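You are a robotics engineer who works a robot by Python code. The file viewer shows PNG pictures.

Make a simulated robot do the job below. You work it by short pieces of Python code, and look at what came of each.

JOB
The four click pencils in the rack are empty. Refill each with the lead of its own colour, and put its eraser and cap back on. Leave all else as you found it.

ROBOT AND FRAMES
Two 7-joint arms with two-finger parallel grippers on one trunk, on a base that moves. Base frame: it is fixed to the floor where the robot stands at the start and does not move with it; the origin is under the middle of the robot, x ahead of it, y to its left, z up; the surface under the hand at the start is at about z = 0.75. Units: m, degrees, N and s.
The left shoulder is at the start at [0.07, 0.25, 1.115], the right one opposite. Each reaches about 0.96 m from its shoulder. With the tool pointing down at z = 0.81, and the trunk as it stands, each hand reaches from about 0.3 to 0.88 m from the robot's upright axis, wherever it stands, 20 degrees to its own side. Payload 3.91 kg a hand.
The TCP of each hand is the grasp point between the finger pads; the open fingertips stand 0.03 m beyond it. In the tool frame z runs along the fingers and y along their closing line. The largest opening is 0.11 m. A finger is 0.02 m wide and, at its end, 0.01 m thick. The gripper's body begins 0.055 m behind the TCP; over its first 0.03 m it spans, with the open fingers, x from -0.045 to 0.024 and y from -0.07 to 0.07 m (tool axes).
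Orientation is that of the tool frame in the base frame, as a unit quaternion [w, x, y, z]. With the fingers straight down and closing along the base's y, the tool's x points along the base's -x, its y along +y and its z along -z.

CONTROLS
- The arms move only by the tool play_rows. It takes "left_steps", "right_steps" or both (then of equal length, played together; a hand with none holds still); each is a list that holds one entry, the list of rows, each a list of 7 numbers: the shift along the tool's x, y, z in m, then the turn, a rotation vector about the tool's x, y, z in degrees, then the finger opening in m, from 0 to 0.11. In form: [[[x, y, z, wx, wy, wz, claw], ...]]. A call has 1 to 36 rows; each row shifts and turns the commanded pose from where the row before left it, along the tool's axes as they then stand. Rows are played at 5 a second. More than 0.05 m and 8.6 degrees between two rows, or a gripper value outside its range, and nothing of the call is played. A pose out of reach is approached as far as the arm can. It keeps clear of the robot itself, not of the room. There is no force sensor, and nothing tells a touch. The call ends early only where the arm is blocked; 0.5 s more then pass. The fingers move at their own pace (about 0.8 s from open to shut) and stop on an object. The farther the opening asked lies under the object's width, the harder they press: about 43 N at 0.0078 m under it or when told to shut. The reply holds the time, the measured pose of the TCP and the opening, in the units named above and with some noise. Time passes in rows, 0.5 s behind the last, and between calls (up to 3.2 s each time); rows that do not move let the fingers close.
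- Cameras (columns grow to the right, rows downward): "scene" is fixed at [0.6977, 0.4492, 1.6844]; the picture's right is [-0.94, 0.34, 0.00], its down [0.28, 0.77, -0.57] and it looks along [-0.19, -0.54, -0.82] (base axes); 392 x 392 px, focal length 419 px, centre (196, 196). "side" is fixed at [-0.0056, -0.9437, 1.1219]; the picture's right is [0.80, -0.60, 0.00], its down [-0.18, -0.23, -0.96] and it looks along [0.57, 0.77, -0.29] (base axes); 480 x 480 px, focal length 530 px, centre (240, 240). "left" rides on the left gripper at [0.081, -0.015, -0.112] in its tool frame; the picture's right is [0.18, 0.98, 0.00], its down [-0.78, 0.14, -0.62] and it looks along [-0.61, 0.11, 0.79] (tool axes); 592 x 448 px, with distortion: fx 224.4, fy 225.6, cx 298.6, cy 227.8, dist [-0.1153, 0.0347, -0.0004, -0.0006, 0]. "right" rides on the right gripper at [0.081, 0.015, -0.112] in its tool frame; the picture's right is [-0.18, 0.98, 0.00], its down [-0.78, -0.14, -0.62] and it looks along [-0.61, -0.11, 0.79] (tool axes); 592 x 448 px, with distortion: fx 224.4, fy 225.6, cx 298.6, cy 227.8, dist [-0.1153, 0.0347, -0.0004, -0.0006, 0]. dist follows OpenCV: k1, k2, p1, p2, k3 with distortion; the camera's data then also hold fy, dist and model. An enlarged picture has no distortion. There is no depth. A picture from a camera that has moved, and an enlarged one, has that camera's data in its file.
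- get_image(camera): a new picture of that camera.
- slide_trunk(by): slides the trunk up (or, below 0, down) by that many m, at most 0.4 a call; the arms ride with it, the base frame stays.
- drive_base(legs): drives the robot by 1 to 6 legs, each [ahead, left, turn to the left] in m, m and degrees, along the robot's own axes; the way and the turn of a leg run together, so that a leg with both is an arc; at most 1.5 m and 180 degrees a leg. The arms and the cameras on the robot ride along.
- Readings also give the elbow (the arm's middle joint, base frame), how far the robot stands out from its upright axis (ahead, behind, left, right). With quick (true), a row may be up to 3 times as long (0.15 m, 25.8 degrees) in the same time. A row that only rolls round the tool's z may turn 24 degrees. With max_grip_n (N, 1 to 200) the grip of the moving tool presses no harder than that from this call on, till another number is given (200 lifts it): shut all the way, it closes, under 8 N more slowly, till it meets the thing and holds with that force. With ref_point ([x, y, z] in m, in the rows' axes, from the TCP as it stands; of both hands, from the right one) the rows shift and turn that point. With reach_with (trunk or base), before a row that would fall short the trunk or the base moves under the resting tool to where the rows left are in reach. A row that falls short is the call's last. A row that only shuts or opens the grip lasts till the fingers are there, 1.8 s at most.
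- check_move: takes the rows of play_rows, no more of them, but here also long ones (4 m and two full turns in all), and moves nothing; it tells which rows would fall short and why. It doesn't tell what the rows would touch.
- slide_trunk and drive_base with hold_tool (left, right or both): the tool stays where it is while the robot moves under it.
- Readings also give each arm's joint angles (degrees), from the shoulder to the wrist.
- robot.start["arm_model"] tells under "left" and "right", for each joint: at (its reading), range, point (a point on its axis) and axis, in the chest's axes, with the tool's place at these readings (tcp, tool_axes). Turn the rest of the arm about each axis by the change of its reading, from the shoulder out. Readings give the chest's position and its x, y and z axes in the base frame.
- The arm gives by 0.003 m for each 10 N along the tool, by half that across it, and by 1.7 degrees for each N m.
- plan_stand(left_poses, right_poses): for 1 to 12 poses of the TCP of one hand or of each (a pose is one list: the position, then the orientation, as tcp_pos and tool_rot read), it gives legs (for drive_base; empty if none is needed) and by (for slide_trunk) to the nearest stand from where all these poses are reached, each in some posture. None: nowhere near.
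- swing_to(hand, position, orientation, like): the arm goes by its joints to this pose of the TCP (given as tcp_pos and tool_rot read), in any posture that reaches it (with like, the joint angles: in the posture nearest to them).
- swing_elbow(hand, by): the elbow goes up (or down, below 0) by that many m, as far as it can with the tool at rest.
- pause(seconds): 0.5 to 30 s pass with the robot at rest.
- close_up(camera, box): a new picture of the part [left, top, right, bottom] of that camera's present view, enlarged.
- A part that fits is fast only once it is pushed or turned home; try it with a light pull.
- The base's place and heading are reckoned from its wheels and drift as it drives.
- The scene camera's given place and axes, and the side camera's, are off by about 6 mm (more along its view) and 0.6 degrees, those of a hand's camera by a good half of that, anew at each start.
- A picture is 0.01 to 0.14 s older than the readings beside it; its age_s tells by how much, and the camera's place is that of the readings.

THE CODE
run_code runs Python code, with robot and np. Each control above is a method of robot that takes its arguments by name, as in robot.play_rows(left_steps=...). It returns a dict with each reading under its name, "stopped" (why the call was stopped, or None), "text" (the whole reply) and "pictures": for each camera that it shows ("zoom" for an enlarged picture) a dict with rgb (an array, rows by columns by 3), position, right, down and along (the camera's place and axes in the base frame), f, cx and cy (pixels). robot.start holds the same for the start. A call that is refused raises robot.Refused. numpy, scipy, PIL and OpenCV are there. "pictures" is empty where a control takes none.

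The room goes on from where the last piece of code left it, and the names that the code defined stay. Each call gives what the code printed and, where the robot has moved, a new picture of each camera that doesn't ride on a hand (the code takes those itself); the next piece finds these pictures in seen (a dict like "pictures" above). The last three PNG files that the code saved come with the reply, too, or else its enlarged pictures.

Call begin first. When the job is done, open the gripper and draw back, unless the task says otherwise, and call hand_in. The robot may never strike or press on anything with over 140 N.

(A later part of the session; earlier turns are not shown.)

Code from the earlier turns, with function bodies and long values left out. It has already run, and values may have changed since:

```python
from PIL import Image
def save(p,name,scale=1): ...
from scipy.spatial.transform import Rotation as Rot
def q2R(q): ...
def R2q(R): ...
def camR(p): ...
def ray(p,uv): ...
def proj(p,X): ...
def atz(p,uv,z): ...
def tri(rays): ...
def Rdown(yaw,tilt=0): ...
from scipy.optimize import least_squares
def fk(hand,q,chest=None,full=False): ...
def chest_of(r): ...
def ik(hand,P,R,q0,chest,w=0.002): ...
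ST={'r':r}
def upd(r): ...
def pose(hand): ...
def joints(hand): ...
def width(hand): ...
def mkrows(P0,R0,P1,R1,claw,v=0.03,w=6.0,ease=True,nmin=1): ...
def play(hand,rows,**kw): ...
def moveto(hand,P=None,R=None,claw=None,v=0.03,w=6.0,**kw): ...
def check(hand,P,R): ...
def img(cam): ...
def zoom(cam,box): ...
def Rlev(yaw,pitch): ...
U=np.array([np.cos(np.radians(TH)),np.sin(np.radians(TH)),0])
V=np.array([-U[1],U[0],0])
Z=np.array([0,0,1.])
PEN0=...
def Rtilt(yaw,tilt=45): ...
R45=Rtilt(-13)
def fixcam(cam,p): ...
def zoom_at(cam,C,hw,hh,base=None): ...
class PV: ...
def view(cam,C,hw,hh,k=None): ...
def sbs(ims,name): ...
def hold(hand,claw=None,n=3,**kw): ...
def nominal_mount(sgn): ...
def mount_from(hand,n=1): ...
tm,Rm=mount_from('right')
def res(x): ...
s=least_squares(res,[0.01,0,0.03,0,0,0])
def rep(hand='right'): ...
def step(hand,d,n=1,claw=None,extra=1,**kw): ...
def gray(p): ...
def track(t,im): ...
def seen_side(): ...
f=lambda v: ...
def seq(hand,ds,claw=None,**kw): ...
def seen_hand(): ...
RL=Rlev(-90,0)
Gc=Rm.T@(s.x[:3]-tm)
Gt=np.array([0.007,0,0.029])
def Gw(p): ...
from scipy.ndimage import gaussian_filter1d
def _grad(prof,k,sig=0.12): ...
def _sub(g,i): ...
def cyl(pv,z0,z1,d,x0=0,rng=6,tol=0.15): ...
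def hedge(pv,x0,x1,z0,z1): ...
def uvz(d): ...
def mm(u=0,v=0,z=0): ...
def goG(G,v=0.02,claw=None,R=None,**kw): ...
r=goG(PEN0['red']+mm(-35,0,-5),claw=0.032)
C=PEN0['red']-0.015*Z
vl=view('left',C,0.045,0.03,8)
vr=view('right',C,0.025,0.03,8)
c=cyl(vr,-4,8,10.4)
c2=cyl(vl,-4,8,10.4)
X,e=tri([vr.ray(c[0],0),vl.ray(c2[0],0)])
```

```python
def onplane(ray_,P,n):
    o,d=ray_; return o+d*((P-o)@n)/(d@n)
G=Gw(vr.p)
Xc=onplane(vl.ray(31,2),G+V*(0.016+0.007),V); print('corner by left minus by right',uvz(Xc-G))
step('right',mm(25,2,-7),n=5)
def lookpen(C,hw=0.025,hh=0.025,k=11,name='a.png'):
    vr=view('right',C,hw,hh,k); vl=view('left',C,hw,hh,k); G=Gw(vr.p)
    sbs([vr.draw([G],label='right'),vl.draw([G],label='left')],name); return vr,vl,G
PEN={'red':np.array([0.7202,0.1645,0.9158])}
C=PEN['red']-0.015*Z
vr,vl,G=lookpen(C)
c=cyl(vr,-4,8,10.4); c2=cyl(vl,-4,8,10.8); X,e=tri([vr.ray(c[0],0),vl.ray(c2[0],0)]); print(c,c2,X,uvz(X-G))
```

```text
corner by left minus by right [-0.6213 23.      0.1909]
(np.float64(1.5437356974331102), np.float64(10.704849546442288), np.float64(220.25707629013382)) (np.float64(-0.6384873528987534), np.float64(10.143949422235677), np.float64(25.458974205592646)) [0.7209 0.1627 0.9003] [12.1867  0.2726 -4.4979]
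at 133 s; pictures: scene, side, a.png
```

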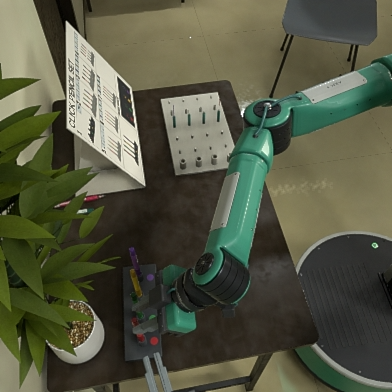

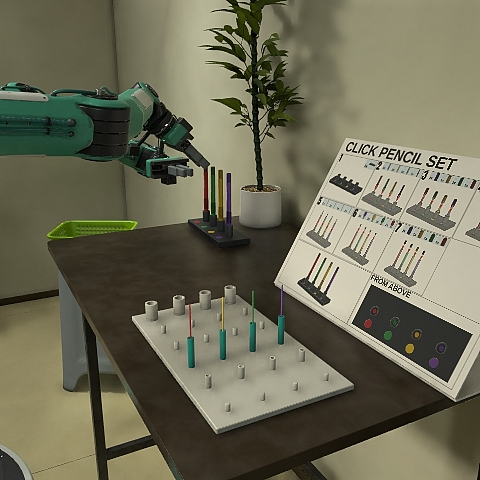

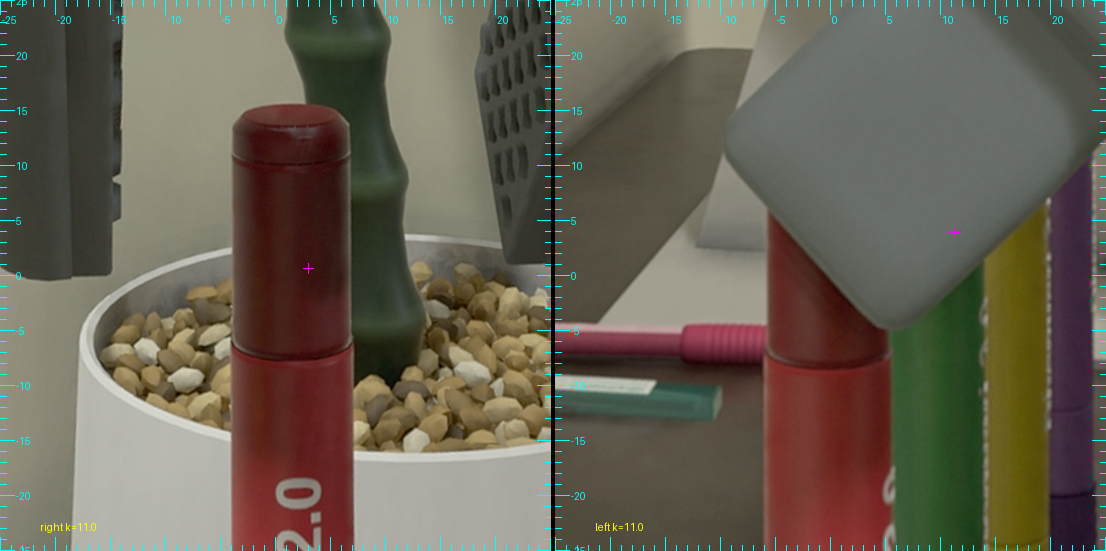

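```python
step('right',mm(12,0.3,-2),n=4)
DCAP=10.6
def meas_rel(d,z0,z1,du=0,k=14,hw=0.018,hh=0.024,rng=6,dz=0):
    """cylinder near the grasp point, in the right camera only: plane through G (moved du mm ahead), heights about G"""
    b=img('right'); C=Gw(b)+mm(du,0,dz)
    z=zoom_at('right',C,hw,hh,b); C=Gw(z)+mm(du,0,dz)
    pv=PV(z,C,hw,hh,k,n=U.copy())
    return pv,cyl(pv,z0,z1,d,rng=rng)
pv,c=meas_rel(DCAP,-4,6); print(c,'depth by width',(DCAP/c[1]-1)*160)
vr,vl,G=lookpen(C); c=cyl(vr,-4,8,10.4); c2=cyl(vl,-20,-10,11); X,e=tri([vr.ray(c[0],0),vl.ray(c2[0],0)]); print(c,c2,X,uvz(X-G))
pv.draw([(0,0)]).save('b.png')
```

```text
(np.float64(0.36949450655161087), np.float64(10.88905951389135), np.float64(240.2786375606899)) depth by width -4.247338547797899
(np.float64(0.02001765896008223), np.float64(10.651607338312632), np.float64(233.24054254780526)) (np.float64(-0.31708460258331783), np.float64(11.571490194507307), np.float64(122.79951373551607)) [0.7205 0.1644 0.9007] [-2.3589 -0.1222 -3.5952]
at 135 s; pictures: scene, side, a.png, b.png
```

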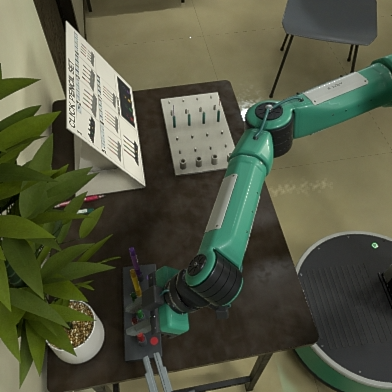

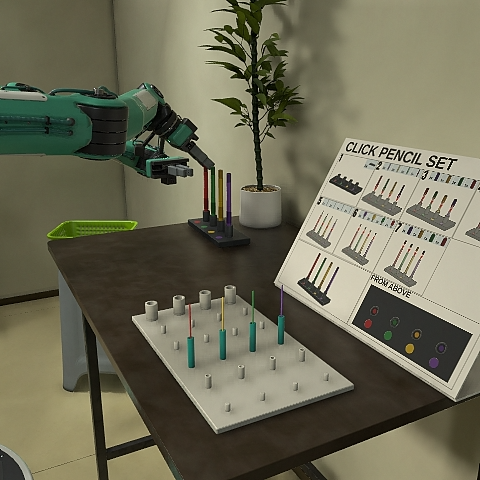

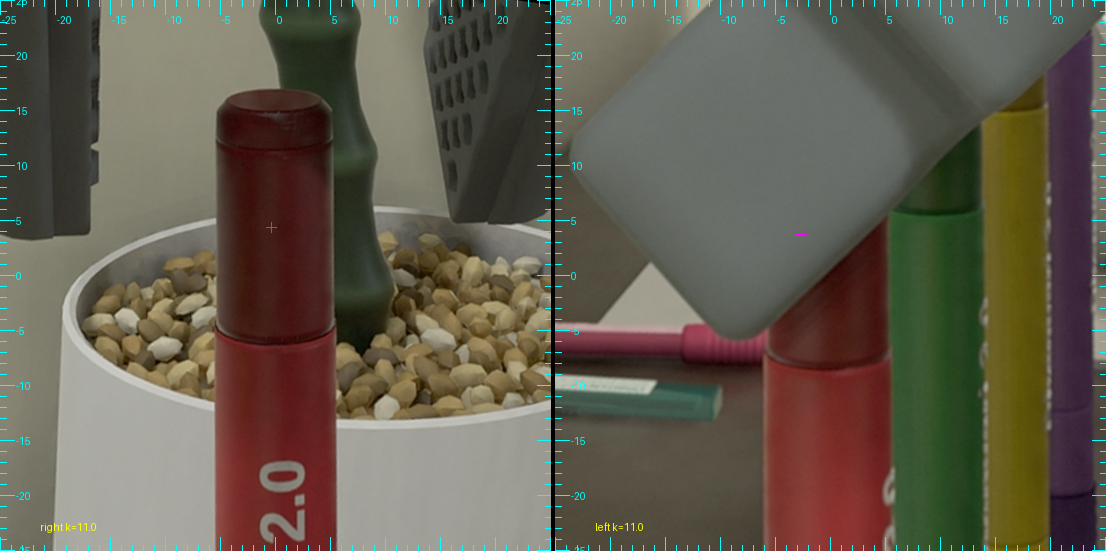

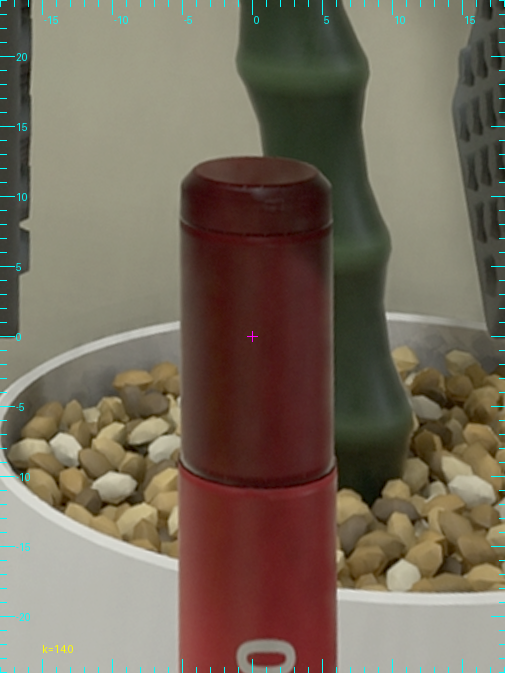

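```python
DCAP=10.72
def rel_from_width(pv,c,D,z=0):
    o,d=pv.ray(c[0],z); X=o+(pv.pt(c[0],z)-o)*D/c[1]; return X
def cap_rel(z0=-4,z1=6):
    pv,c=meas_rel(DCAP,z0,z1); X=rel_from_width(pv,c,DCAP)
    zb=hedge(pv,c[0]-1,c[0]+1,-16,-3)   # front of the seam between cap and barrel
    S=onplane(pv.ray(c[0],zb),X-U*0.0054,U)
    d=uvz(X-pv.C); d[2]=uvz(S-pv.C)[2]; return d,pv
def align(meas,want,tol,maxit=10,gain=0.9,verbose=True,lim=6):
    want=np.array(want,float); tol=np.array(tol,float)
    for i in range(maxit):
        d,pv=meas(); e=d-want
        if verbose: print(i,d.round(2))
        if np.any(~np.isfinite(e)) or np.abs(e).max()>lim: print('bad measure'); return False,d,pv
        if np.all(np.abs(e)<=tol): return True,d,pv
        m=e*gain
        step('right',mm(*m),n=max(1,int(np.linalg.norm(m)/1.5)))
    d,pv=meas(); print('end',d.round(2)); return bool(np.all(np.abs(d-want)<=tol)),d,pv
ok,d,pv=align(cap_rel,(-1,0,-7.5),(1.5,0.35,1.0))
if ok:
    hold('right',0.0,1,max_grip_n=20); hold('right',0.0,2); print(width('right'))
    print(cap_rel()[0])
    vr,vl,G=lookpen(C)
    save(img('right'),'b.png',1.5)
```

```text
0 [-2.39 -0.12 -7.87]
0.01
[-2.3834 -0.1195 -7.7523]
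at 137 s; pictures: scene, side, a.png, b.png
```

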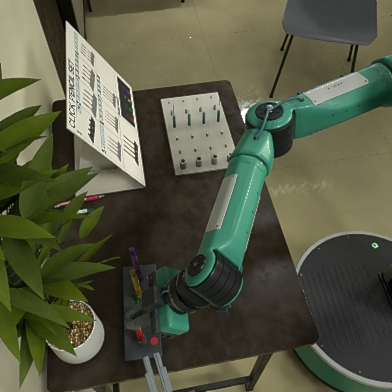

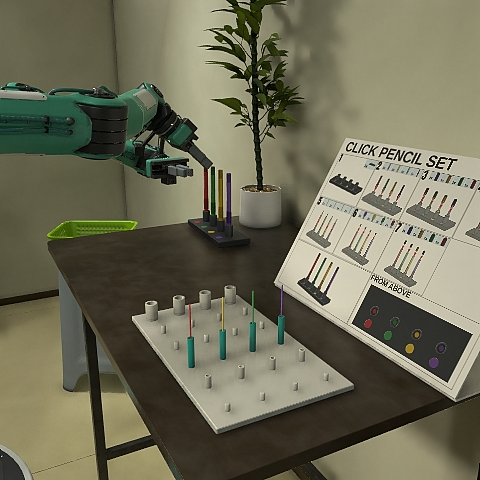

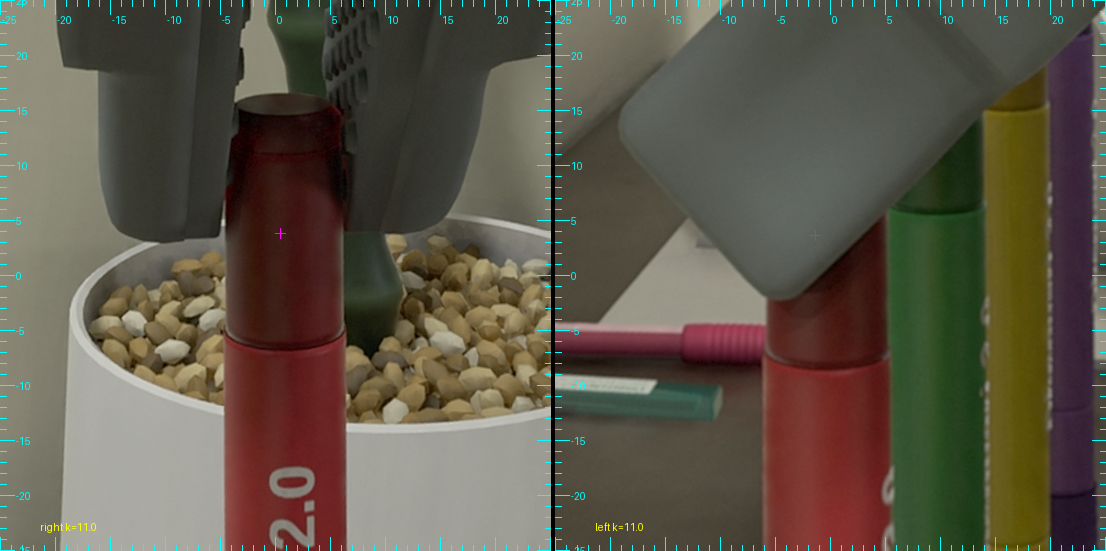

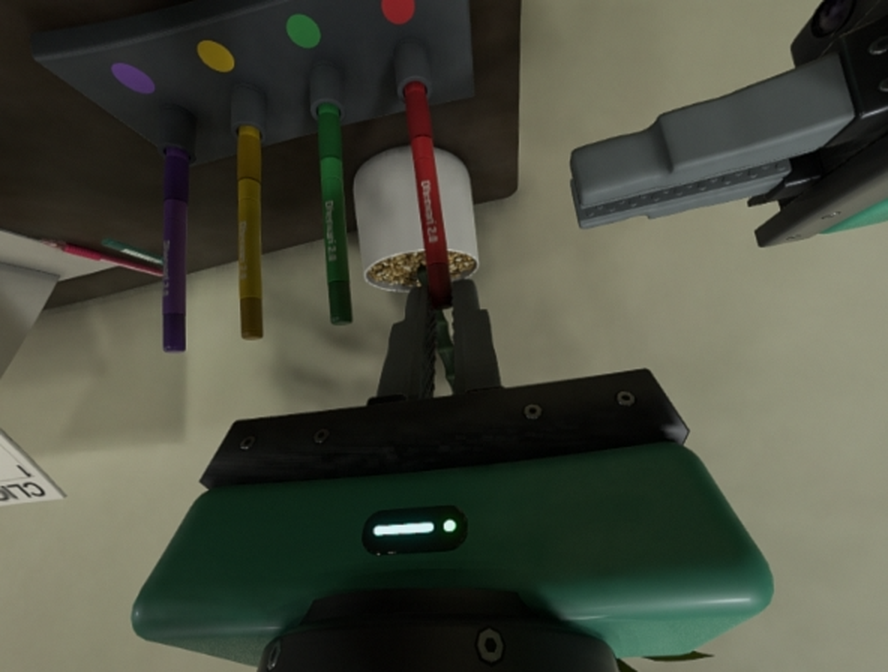

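```python
s0=zoom('side',(180,160,260,250))
step('right',mm(0,0,3),n=3,extra=2)
vr,vl,G=lookpen(C); s1=zoom('side',(180,160,260,250))
Image.fromarray(np.hstack([s0['rgb'],s1['rgb']])).save('b.png'); print(width('right'),cap_rel()[0])
```

```text
0.01 [-2.5247 -0.1034 -7.6949]
at 138 s; pictures: scene, side, a.png, b.png
```

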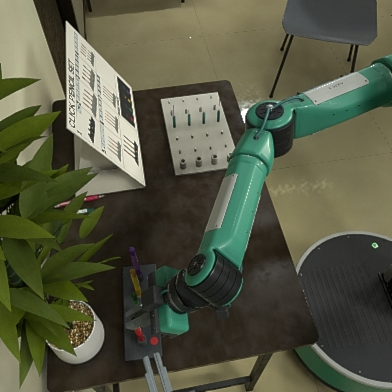

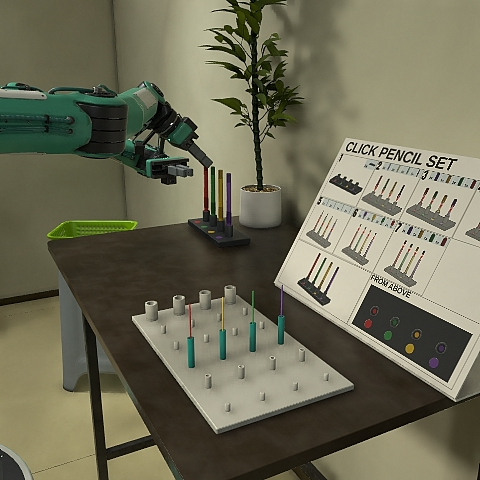

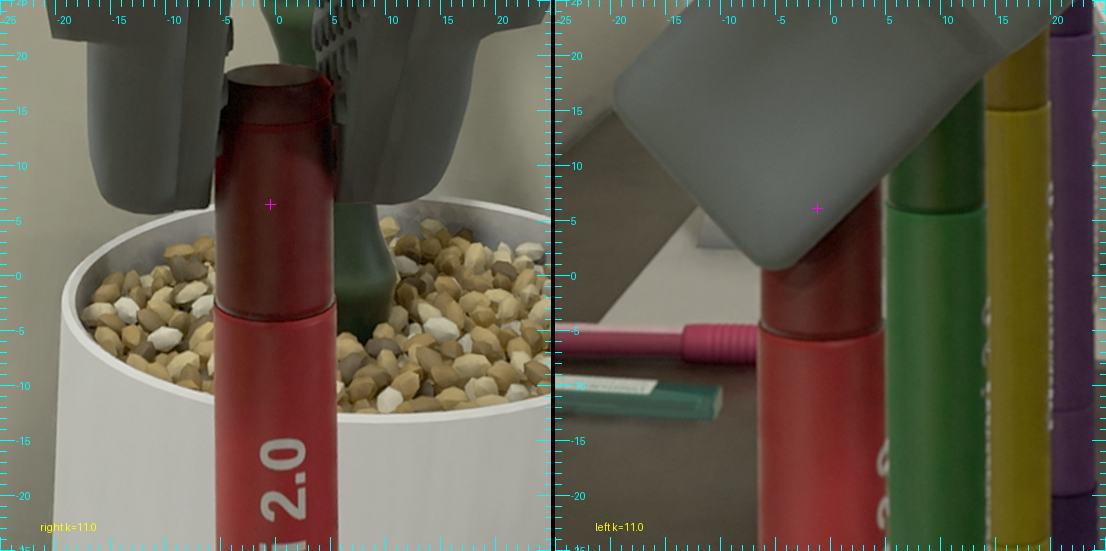

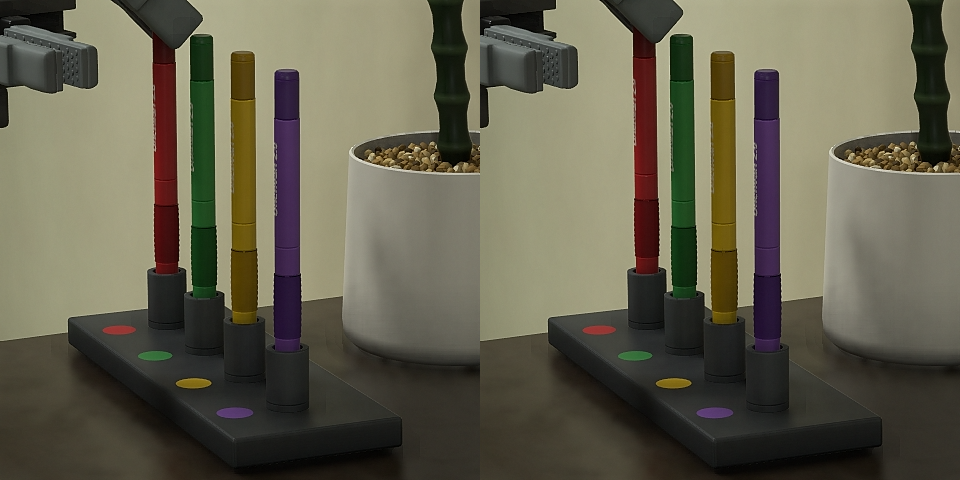

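```python
step('right',mm(0,0,-3),n=3,extra=2)
vl=view('left',C,0.025,0.025,11); print(hedge(vl,-2,2,-12,-2))
hold('right',0.032,4)
step('right',mm(-40,0,15),n=4)
vr,vl,G=lookpen(C); print(hedge(vl,-2,2,-12,-2),cyl(vl,-20,-10,11.3))
r=goG((0.45,-0.22,0.97),v=0.03)
ch=chest_of(ST['r'])
q=joints('left')
for P,R in [((0.66,0.30,0.92),RL),((0.60,0.28,0.92),Rlev(-50,0)),(PEN['red']-0.1*U-0.04*Z,Rlev(-13,0)),(PEN['red']-0.015*U-0.065*Z,Rlev(-13,0)),(PEN0['purple']-0.015*U-0.065*Z,Rlev(-13,0)),((0.55,0.05,0.92),Rlev(-13,0)),((0.52,0.02,0.92),Rlev(-58,0)),((0.50,-0.03,0.92),Rlev(-103,0))]:
    q,e,ea=ik('left',np.array(P),R,q,ch); print(np.array(P),q.round(0),round(e,4),round(ea,1),fk('left',q,ch,True)[2][3])
```

```text
-8.756475676239113
-8.46529928536686 (np.float64(-0.23706655603258397), np.float64(11.546404594329173), np.float64(137.7210832315925))
right at [ 0.4329 -0.2156  0.9964] err mm [-1.9  0.9  0.9] deg [-0.17 -0.06 -0.11] w 0.0318
[0.66 0.3  0.92] [  91.   53. -119.   71.   24.   66. -119.] 0.0 0.0 [0.3547 0.6264 1.0795]
[0.6  0.28 0.92] [  32.   63.  -44.  111.   14.   -0. -128.] 0.0 0.0 [0.2263 0.6974 0.9279]
[0.6228 0.187  0.8758] [  23.   27.  -35.  111.  -31.  -47. -120.] 0.0 0.0 [0.2289 0.5112 0.7555]
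[0.7056 0.1679 0.8508] [  30.   21.  -35.   93.  -34.  -37. -117.] 0.0 0.0 [0.2675 0.4674 0.7653]
[0.6694 0.0239 0.852 ] [  33.    5.  -41.   86.  -45.  -45. -116.] 0.0 0.0 [0.2703 0.3534 0.7559]
[0.55 0.05 0.92] [  26.    9.  -43.  112.  -40.  -61. -129.] 0.0 0.0 [0.2338 0.384  0.7323]
[0.52 0.02 0.92] [  45.   35.  -61.  113.   -2.  -23. -123.] 0.0 0.0 [0.3269 0.533  0.8498]
[ 0.5  -0.03  0.92] [  70.   32.  -85.   90.   -8.   33. -101.] 0.0 0.0 [0.4038 0.4959 0.9628]
at 145 s; pictures: scene, side, a.png
```

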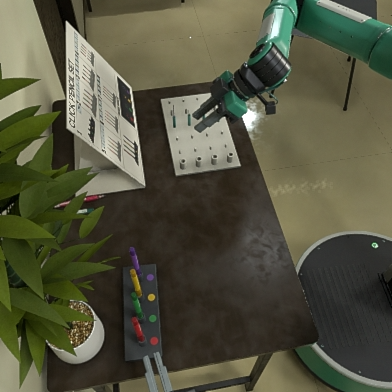

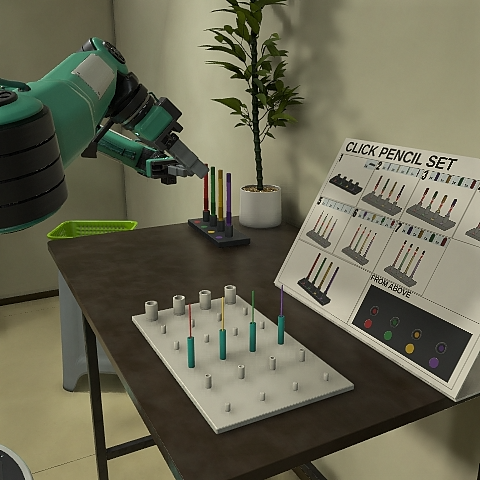

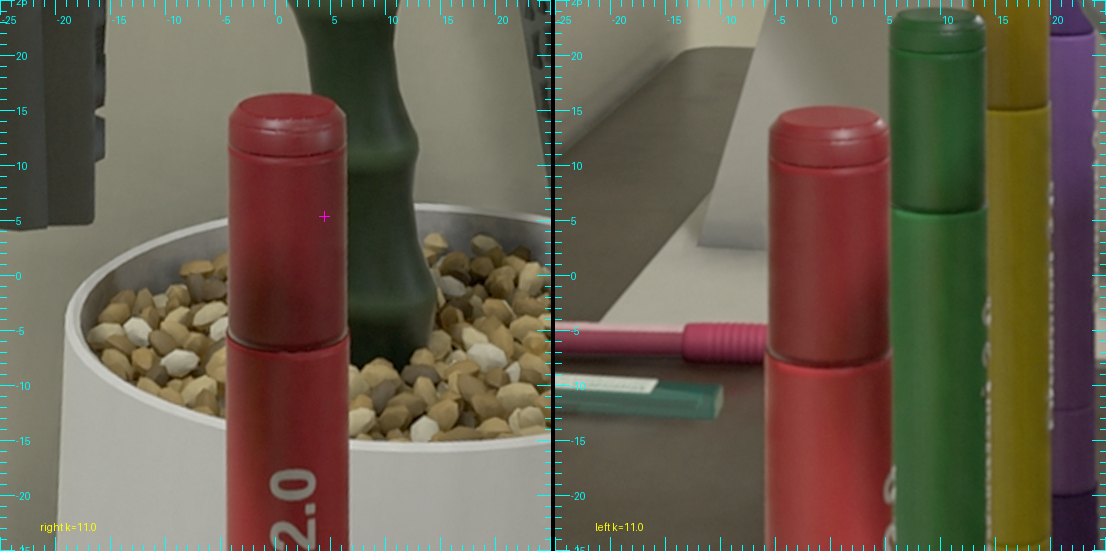

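```python
RF=Rlev(-13,0)
r=moveto('left',(0.68,0.34,0.94),RL,v=0.02); print(joints('left'),r['left_elbow'])
check('left',(0.58,0.22,0.94),RF)
r=moveto('left',(0.58,0.22,0.94),RF,v=0.02,w=5); print(joints('left'),r['left_elbow'])
FL={}
for w in (0.08,0.04,0.012):
    hold('left',w,5); P,R=pose('left'); FL[w]=[width('left'),P,R]; base=img('left')
    for sgn in (-1,1):
        uv=proj(base,P+R@np.array([0.01,sgn*(w/2+0.004),0.02]))
        FL[w].append(zoom('left',(uv[0]-49,uv[1]-37,uv[0]+49,uv[1]+37)))
    print(w,FL[w][:2])
Image.fromarray(np.vstack([np.hstack([FL[w][i]['rgb'][100:350] for i in (3,4)]) for w in FL])).save('a.png')
save(img('left'),'b.png',1.5)
```

```text
left at [0.6783 0.3411 0.9416] err mm [-1.7  1.1  1.6] deg [-0.23  0.11  0.11] w 0.0094
[  92.4   54.9 -117.7   66.2   21.1   70.8 -114.4] [0.3475, 0.6372, 1.0857]
every row is in reach
left at [0.5803 0.2191 0.9401] err mm [ 0.3 -0.9  0.1] deg [ 0.07 -0.09 -0.07] w 0.0094
[  15.2   18.5  -18.7  124.3  -17.1  -49.9 -146.4] [0.1816, 0.4709, 0.7234]
0.08 [0.0797, array([0.5806, 0.2194, 0.9402])]
0.04 [0.0398, array([0.5805, 0.2189, 0.9404])]
0.012 [0.0119, array([0.5807, 0.2194, 0.9405])]
at 156 s; pictures: scene, side, a.png, b.png
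```

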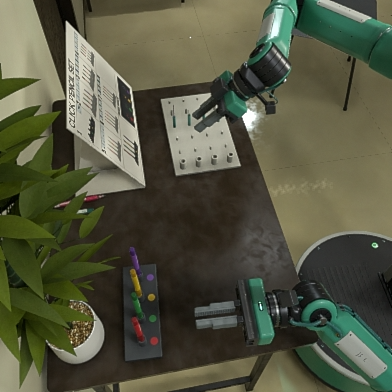

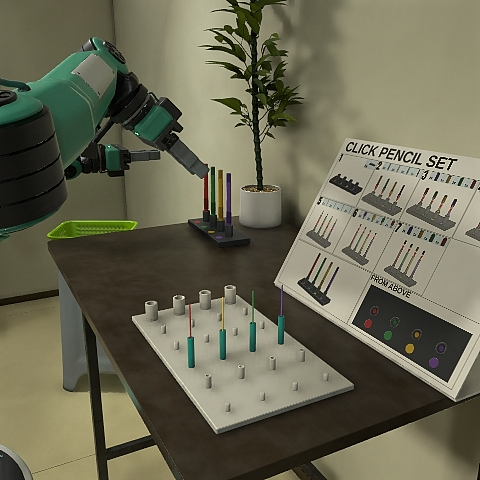

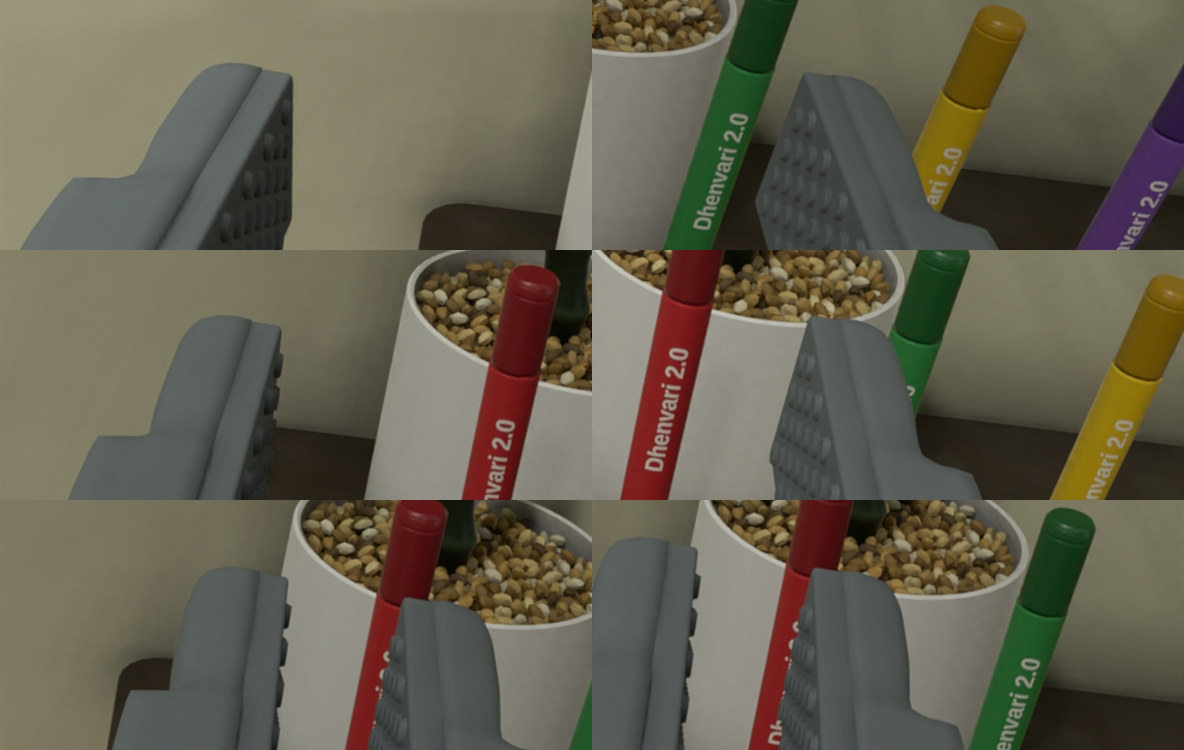

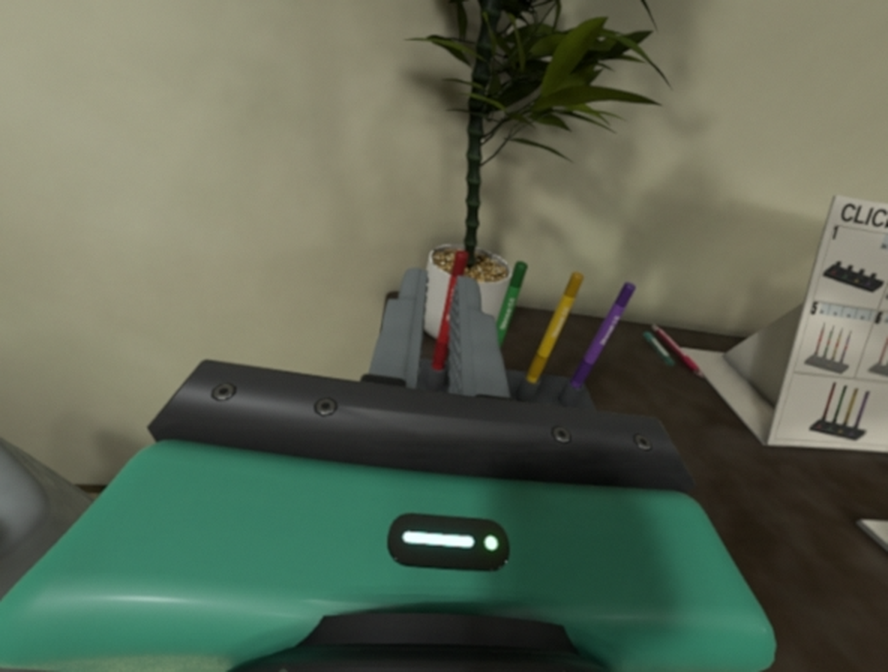

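```python
r=upd(robot.swing_elbow(hand='left',by=0.30)); print(r['text'])
tl,Rl=mount_from('left')
obsL={0.08:[(292,75+100),(804-592,72+100)],0.04:[(280,326-250+100),(808-592,317-250+100)],0.012:[(287,577-500+100),(812-592,569-500+100)]}
def resL(x):
    o=[]
    for w in obsL:
        for i,sg in enumerate((-1,1)):
            z=FL[w][3+i]; X=np.array([x[0],x[1]+sg*(FL[w][0]/2+x[3]),x[2]])
            X=Rot.from_rotvec([x[4],0,x[5]]).as_matrix()@(X-x[:3])+x[:3]
            c=Rl.T@(X-tl); o+=[c[0]/c[2]*z['f']+z['cx']-obsL[w][i][0],c[1]/c[2]*z['f']+z['cy']-obsL[w][i][1]]
    return np.r_[o,x[4]*100,x[5]*100]
sL=least_squares(resL,[0.01,0,0.03,0,0,0]); print(tl,sL.x*1000,sL.fun.round(1))
# grasp point of the left hand: 14 mm behind the finger ends, mid width
GcL=Rl.T@(sL.x[:3]+np.array([-0.009,0,-0.013])-tl)
def GwL(p): return np.array(p['position'])+camR(p)@GcL
```

```text
time_s: 159.0
left_tcp_pos: [0.5808, 0.2196, 0.9405]
left_tool_rot: [0.077, 0.704, -0.08, 0.702]
left_gripper_width: 0.0119
left_joint angles: [75.7, 52.8, -97.4, 124.3, -21.1, -73.6, -79.4]
left_elbow: [0.3503, 0.6231, 1.0148]
right_tcp_pos: [0.4332, -0.2154, 0.996]
right_tool_rot: [0.381, 0.105, 0.918, -0.046]
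right_gripper_width: 0.0318
right_joint angles: [82.8, 57.6, -72.8, 127.8, -128.7, 84.6, -111.7]
right_elbow: [0.0879, -0.4782, 1.0593]
trunk travel left (down, up): [-0.518, 0.422]
robot x, y, heading: [-0.0816, 0.1531, -12.5]
stands out: [0.662, 0.29, 0.629, 0.652]
chest position: [-0.0777, 0.1478, 1.0821]
chest axes: [[0.9765, -0.2157, -0.0035], [0.2157, 0.9765, 0.0001], [0.0034, -0.0008, 1.0]]
[ 0.0814 -0.0156 -0.1134] [13.6228 -5.5083 25.1172  0.7584 -7.2816  0.6335] [-0.3 -0.5 -0.7  0.6  0.3  0.8  0.8 -1.1 -0.2  1.  -0.  -0.7 -0.7  0.1]
at 159 s; pictures: scene, side
```

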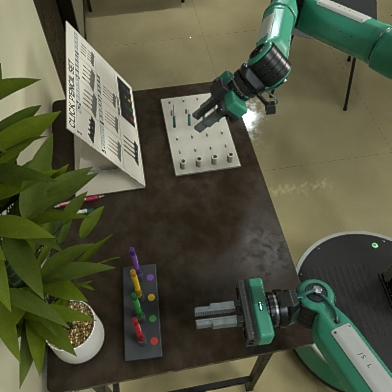

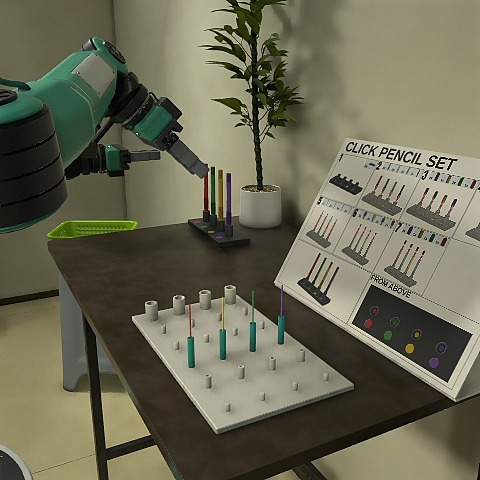

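```python
GtL=np.array([0,0,0.016])
ZG=0.856
def goL(G,R,v=0.02,claw=None,**kw):
    r=moveto('left',np.array(G)-R@GtL,R,claw=claw,v=v,**kw); print('  joints',joints('left'),'elbow',r['left_elbow']); return r
Pg=PEN['red'].copy(); Pg[2]=ZG
r=goL(Pg+mm(-70,0,20),RF,claw=0.032)
r=goL(Pg+mm(-40,0,0),RF,v=0.015)
DBAR=11.15
def left_rel(du=0,head=None,k=14,rng=8):
    """barrel relative to the left grasp point; heading = direction of the left fingers"""
    h=U.copy() if head is None else head
    b=img('left'); C=GwL(b)+h*du/1000+mm(0,0,38)
    z=zoom_at('left',C,0.02,0.028,b); G=GwL(z); C=G+h*du/1000+mm(0,0,38)
    pv=PV(z,C,0.02,0.028,k,n=h); c=cyl(pv,6,14,DCAP,rng=rng); X=rel_from_width(pv,c,DCAP,10)
    zb=hedge(pv,c[0]-1,c[0]+1,-10,8); S=onplane(pv.ray(c[0],zb),X-h*0.0054,h)
    d=uvz(X-G); d[2]=uvz(S-G)[2]; return d,pv
d,pv=left_rel(40); print(d); pv.draw().save('a.png'); save(img('left'),'b.png',1.5)
```

```text
left at [0.6373 0.1842 0.8752] err mm [ 0.9  0.4 -0.8] deg [ 0.13 -0.26  0.17] w 0.0317
  joints [ 70.4  44.1 -97.6 108.7 -27.2 -68.8 -73.8] elbow [0.3721, 0.5766, 0.9774]
left at [0.6643 0.1776 0.8577] err mm [-1.3  0.5  1.7] deg [-0.32  0.04  0.18] w 0.0317
  joints [ 69.4  41.7 -97.1 102.4 -28.3 -65.4 -71.4] elbow [0.3795, 0.56, 0.9705]
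[35.8359  1.7982 36.2679]
at 163 s; pictures: scene, side, a.png, b.png
```

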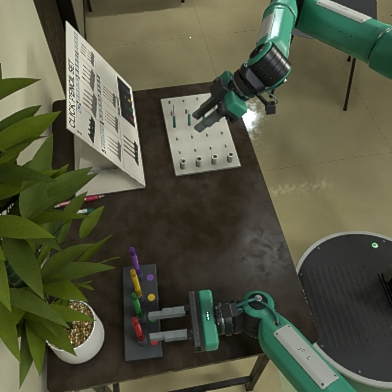

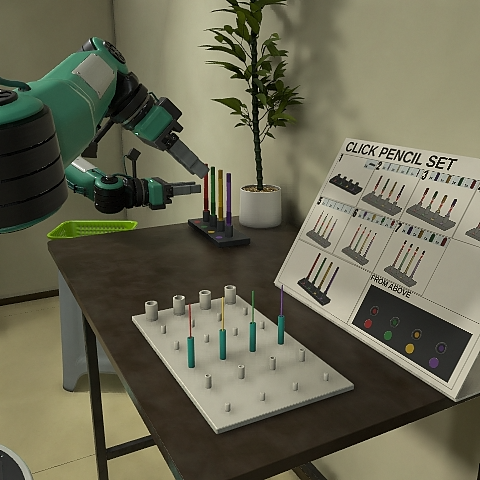

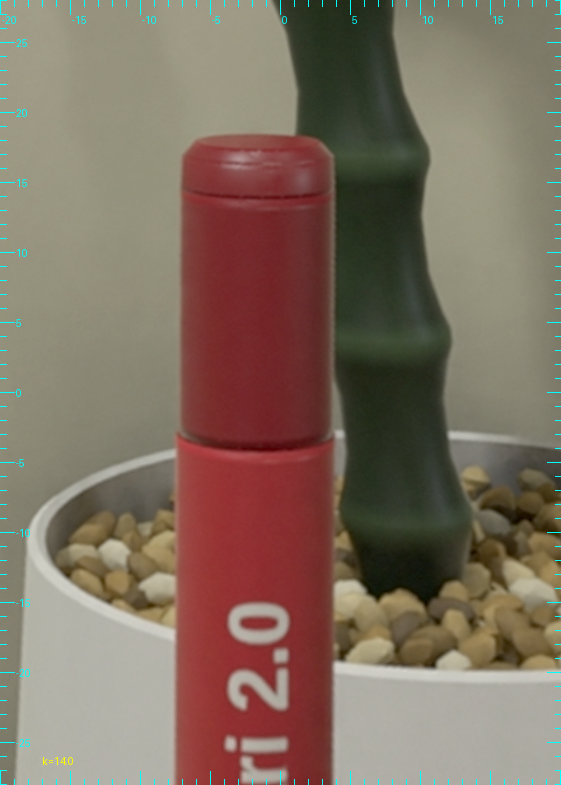

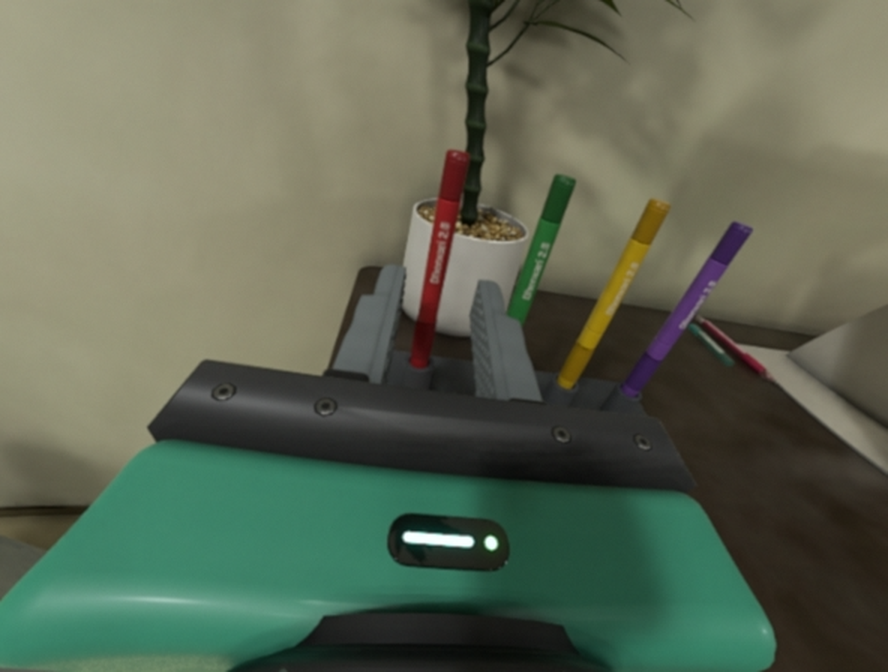

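```python
def align(hand,meas,want,tol,maxit=10,gain=0.9,verbose=True,lim=6):
    want=np.array(want,float); tol=np.array(tol,float)
    for i in range(maxit):
        d,pv=meas(); e=d-want
        if verbose: print(i,d.round(2))
        if np.any(~np.isfinite(e)) or np.abs(e).max()>lim: print('bad measure'); return False,d,pv
        if np.all(np.abs(e)<=tol): return True,d,pv
        m=e*gain
        step(hand,mm(*m),n=max(1,int(np.linalg.norm(m)/1.5)))
    d,pv=meas(); print('end',d.round(2)); return bool(np.all(np.abs(d-want)<=tol)),d,pv
def left_rel2():
    d,pv=left_rel(0,rng=6)
    b=img('left'); G=GwL(b); z=zoom_at('left',G+mm(0,0,10),0.022,0.018,b); G=GwL(z)
    pv2=PV(z,G,0.022,0.025,14,n=U.copy()); c=cyl(pv2,2,9,DBAR,x0=-d[1],rng=1.5)
    X=onplane(pv2.ray(c[0],6),G+mm(d[0],0,0),U); d[1]=uvz(X-G)[1]
    return d,pv2
step('left',mm(35,1.8,-2),n=7)
ok,d,pv=align('left',left_rel2,(0,0,39),(2,0.4,1.5)); pv.draw([(0,0)]).save('a.png')
save(zoom('side',(160,160,250,250)),'b.png')
```

```text
0 [ 0.83  1.51 29.73]
bad measure
at 165 s; pictures: scene, side, a.png, b.png
```

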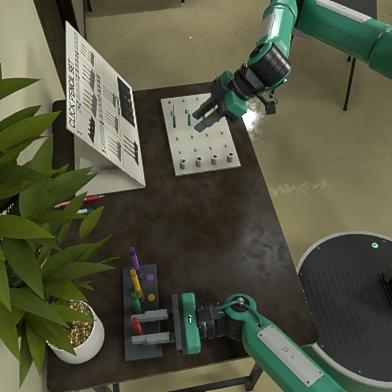

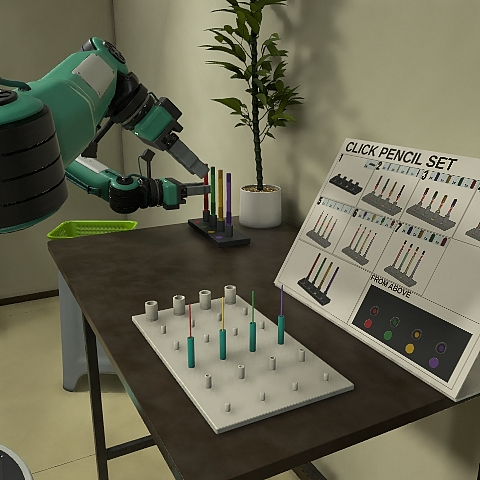

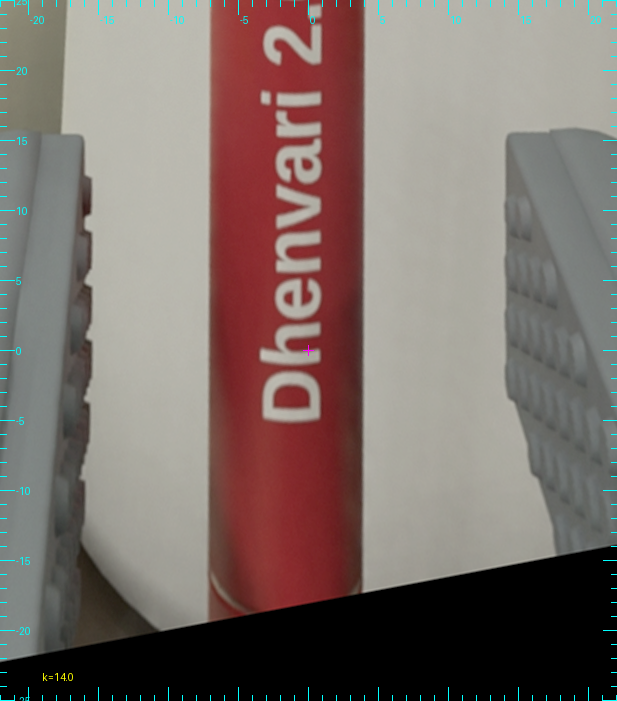

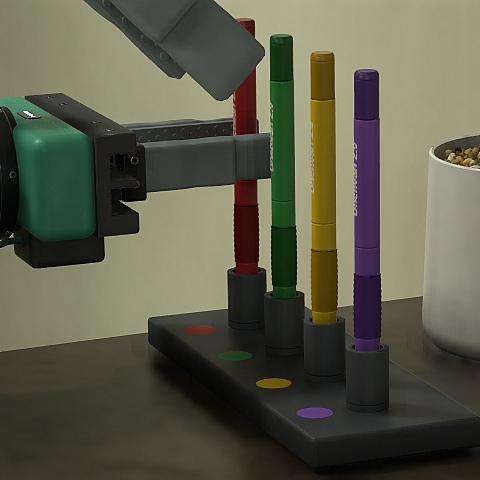

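```python
def left_rel(du=0,head=None,k=14,rng=8):
    h=U.copy() if head is None else head
    b=img('left'); C=GwL(b)+h*du/1000+mm(0,0,38)
    z=zoom_at('left',C,0.02,0.028,b); G=GwL(z); C=G+h*du/1000+mm(0,0,38)
    pv=PV(z,C,0.02,0.028,k,n=h); c=cyl(pv,6,12,DCAP,rng=rng); X=rel_from_width(pv,c,DCAP,10)
    zb=hedge(pv,c[0]-1,c[0]+1,-6.5,6); S=onplane(pv.ray(c[0],zb),X-h*0.0054,h)
    d=uvz(X-G); d[2]=uvz(S-G)[2]; return d,pv
ok,d,pv=align('left',left_rel2,(0,0,39),(2,0.4,1.5))
if ok:
    hold('left',0.0,1,max_grip_n=40); hold('left',0.0,2); print(width('left'))
    d,pv=left_rel2(); print(d)
pv.draw([(0,0)]).save('a.png')
save(zoom('side',(160,160,250,250)),'b.png')
```

```text
0 [ 0.84  1.51 39.97]
1 [ 0.62  0.84 39.19]
2 [-0.45  0.13 39.28]
0.0099
[-0.4563 -0.0104 39.33  ]
at 167 s; pictures: scene, side, a.png, b.png
```

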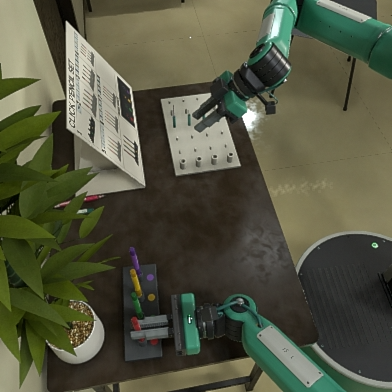

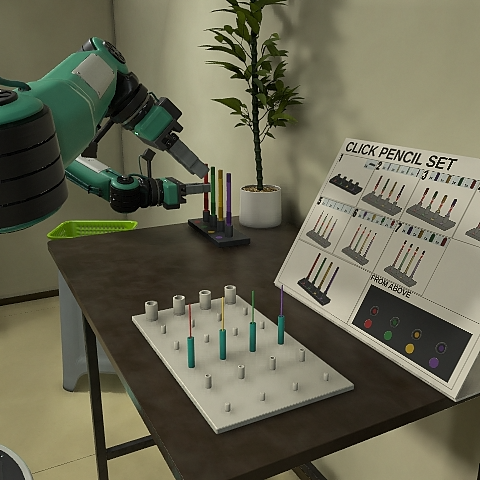

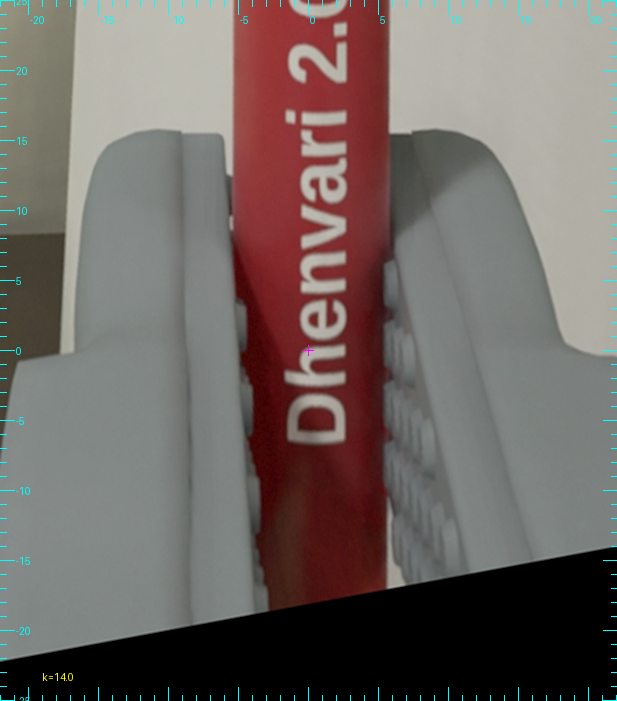

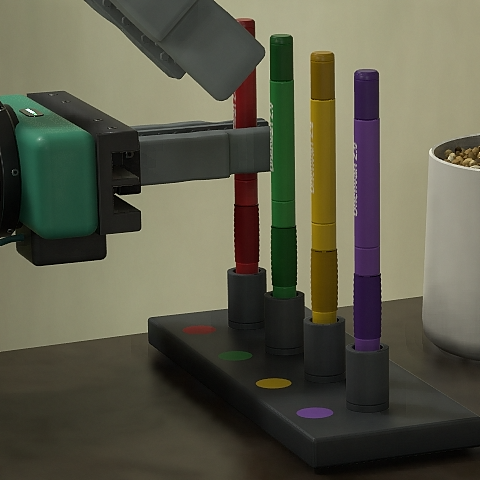

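```python
HOME={}
def note_home(col):
    HOME[col]=dict(P=pose('left')[0],q=joints('left'),img=img('left'),side=zoom('side',(160,160,250,250)))
note_home('red'); print(HOME['red']['P'],HOME['red']['q'])
step('left',mm(0,0,12),n=6)
s1=zoom('side',(160,150,250,250))
d,_=left_rel(0); print(d)
Image.fromarray(s1['rgb']).save('a.png')
```

```text
[0.7013 0.1713 0.8544] [ 69.8  39.1 -96.   95.4 -27.9 -60.9 -70.3]
[-0.5709 -0.2061 39.3521]
at 169 s; pictures: scene, side, a.png
```

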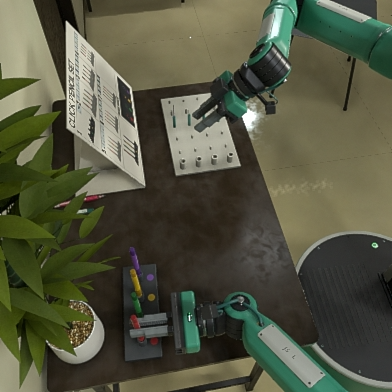

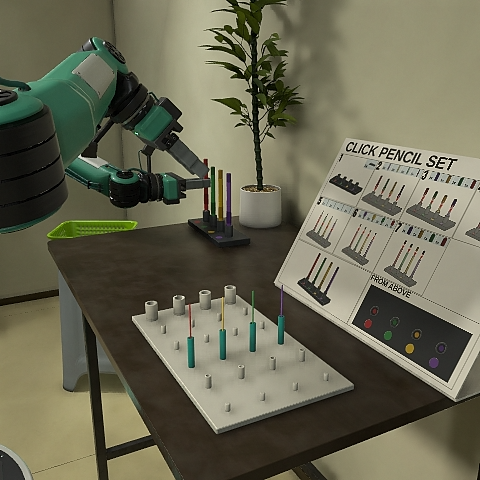

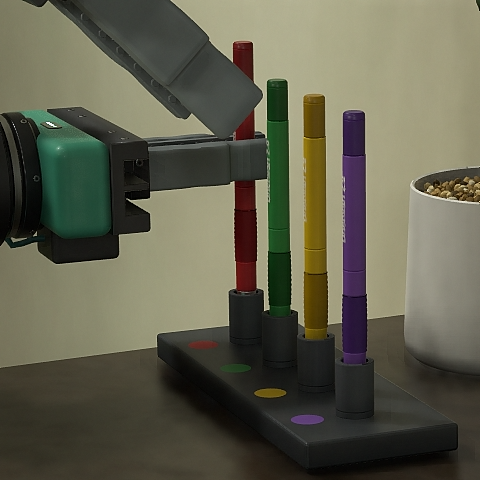

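```python
step('left',mm(0,0,28),n=10)
s1=zoom('side',(165,170,245,250)); save(s1,'a.png',1.5)
Cs=np.array([*PEN['red'][:2],0.80])
vs=view('side',Cs,0.025,0.035,8); vr=view('right',Cs,0.025,0.035,8); sbs([vs.draw(),vr.draw()],'b.png')
```

```text
at 171 s; pictures: scene, side, a.png, b.png
```

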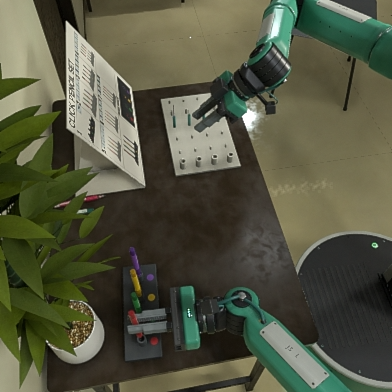

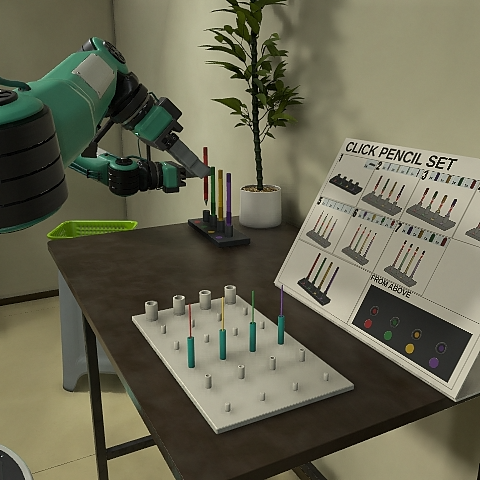

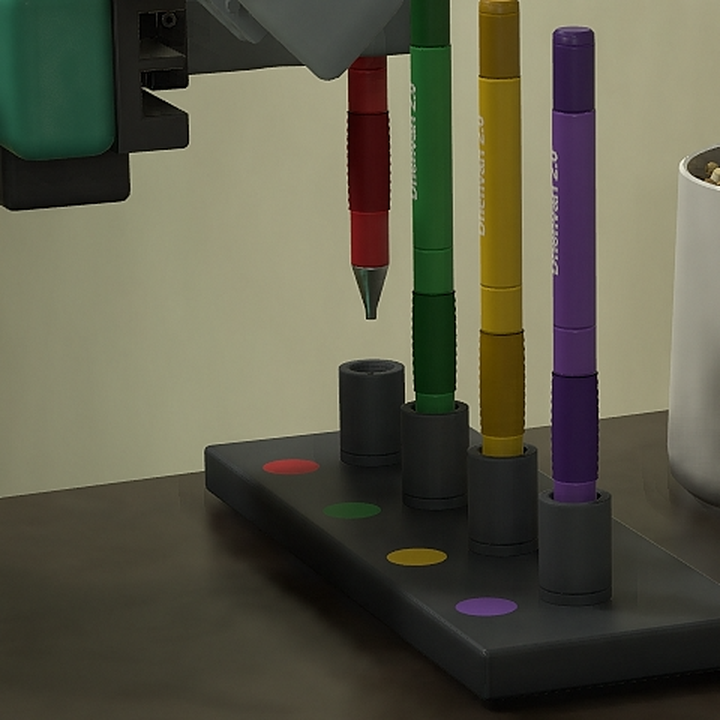

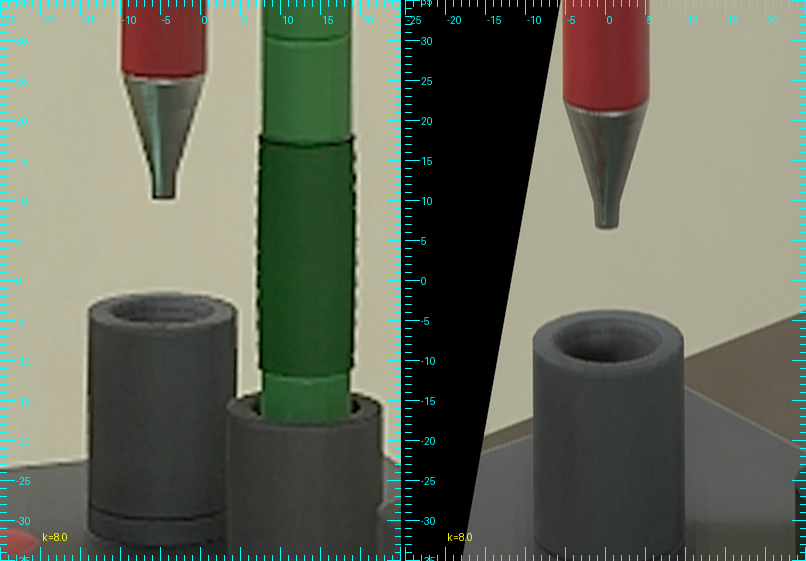

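```python
PA=np.array([0.56,0.17,0.935])
r=goL(np.array([*PEN['red'][:2],0.90])-0.06*U,RF,v=0.015)
r=goL(PA,RF,v=0.02); QA=joints('left').copy()
PW=np.array([0.51,-0.03,0.92]); RW=Rlev(-103,0)
ch=chest_of(ST['r'])
QW,e,ea=ik('left',PW-RW@GtL,RW,[78,35,-92,90,-5,35,-90],ch); print(QW,e,ea,fk('left',QW,ch,True)[2][3])
for t in np.linspace(0,1,7):
    P,R,pts=fk('left',QA*(1-t)+QW*t,ch,True); print(P+R@GtL,R[:,0],pts[3])
```

```text
left at [0.6432 0.1815 0.8996] err mm [-2.9 -0.1 -0.4] deg [-0.22  0.19 -0.57] w 0.0099
  joints [ 71.5  44.6 -95.4 109.3 -24.4 -67.1 -75.9] elbow [0.3738, 0.5779, 0.9868]
left at [0.548  0.174  0.9337] err mm [ 3.6  0.4 -1.3] deg [0.33 0.04 0.01] w 0.0099
  joints [ 72.3  45.6 -94.9 126.5 -21.5 -82.1 -83.7] elbow [0.3724, 0.5864, 0.9856]
[  71.3309   33.2385  -85.9771   88.9536   -6.0662   35.029  -101.4291] 7.565300043813591e-07 0.0003438361830292121 [0.404  0.5051 0.9673]
[0.5589 0.1697 0.9371] [-0.003  -0.0046  1.    ] [0.3719 0.5831 0.9856]
[0.5745 0.1076 0.9194] [ 0.0305 -0.0686  0.9972] [0.3785 0.5706 0.9823]
[0.5769 0.054  0.9051] [ 0.0419 -0.1156  0.9924] [0.3845 0.5579 0.9792]
[0.5685 0.0116 0.897 ] [ 0.0362 -0.1368  0.99  ] [0.3901 0.545  0.9761]
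[ 0.5521 -0.0175  0.8967] [ 0.021  -0.126   0.9918] [0.3952 0.5319 0.9731]
[ 0.5314 -0.0317  0.9048] [ 0.0058 -0.0802  0.9968] [0.3998 0.5185 0.9702]
[ 0.51 -0.03  0.92] [-0. -0.  1.] [0.404  0.5051 0.9673]
at 175 s; pictures: scene, side
```

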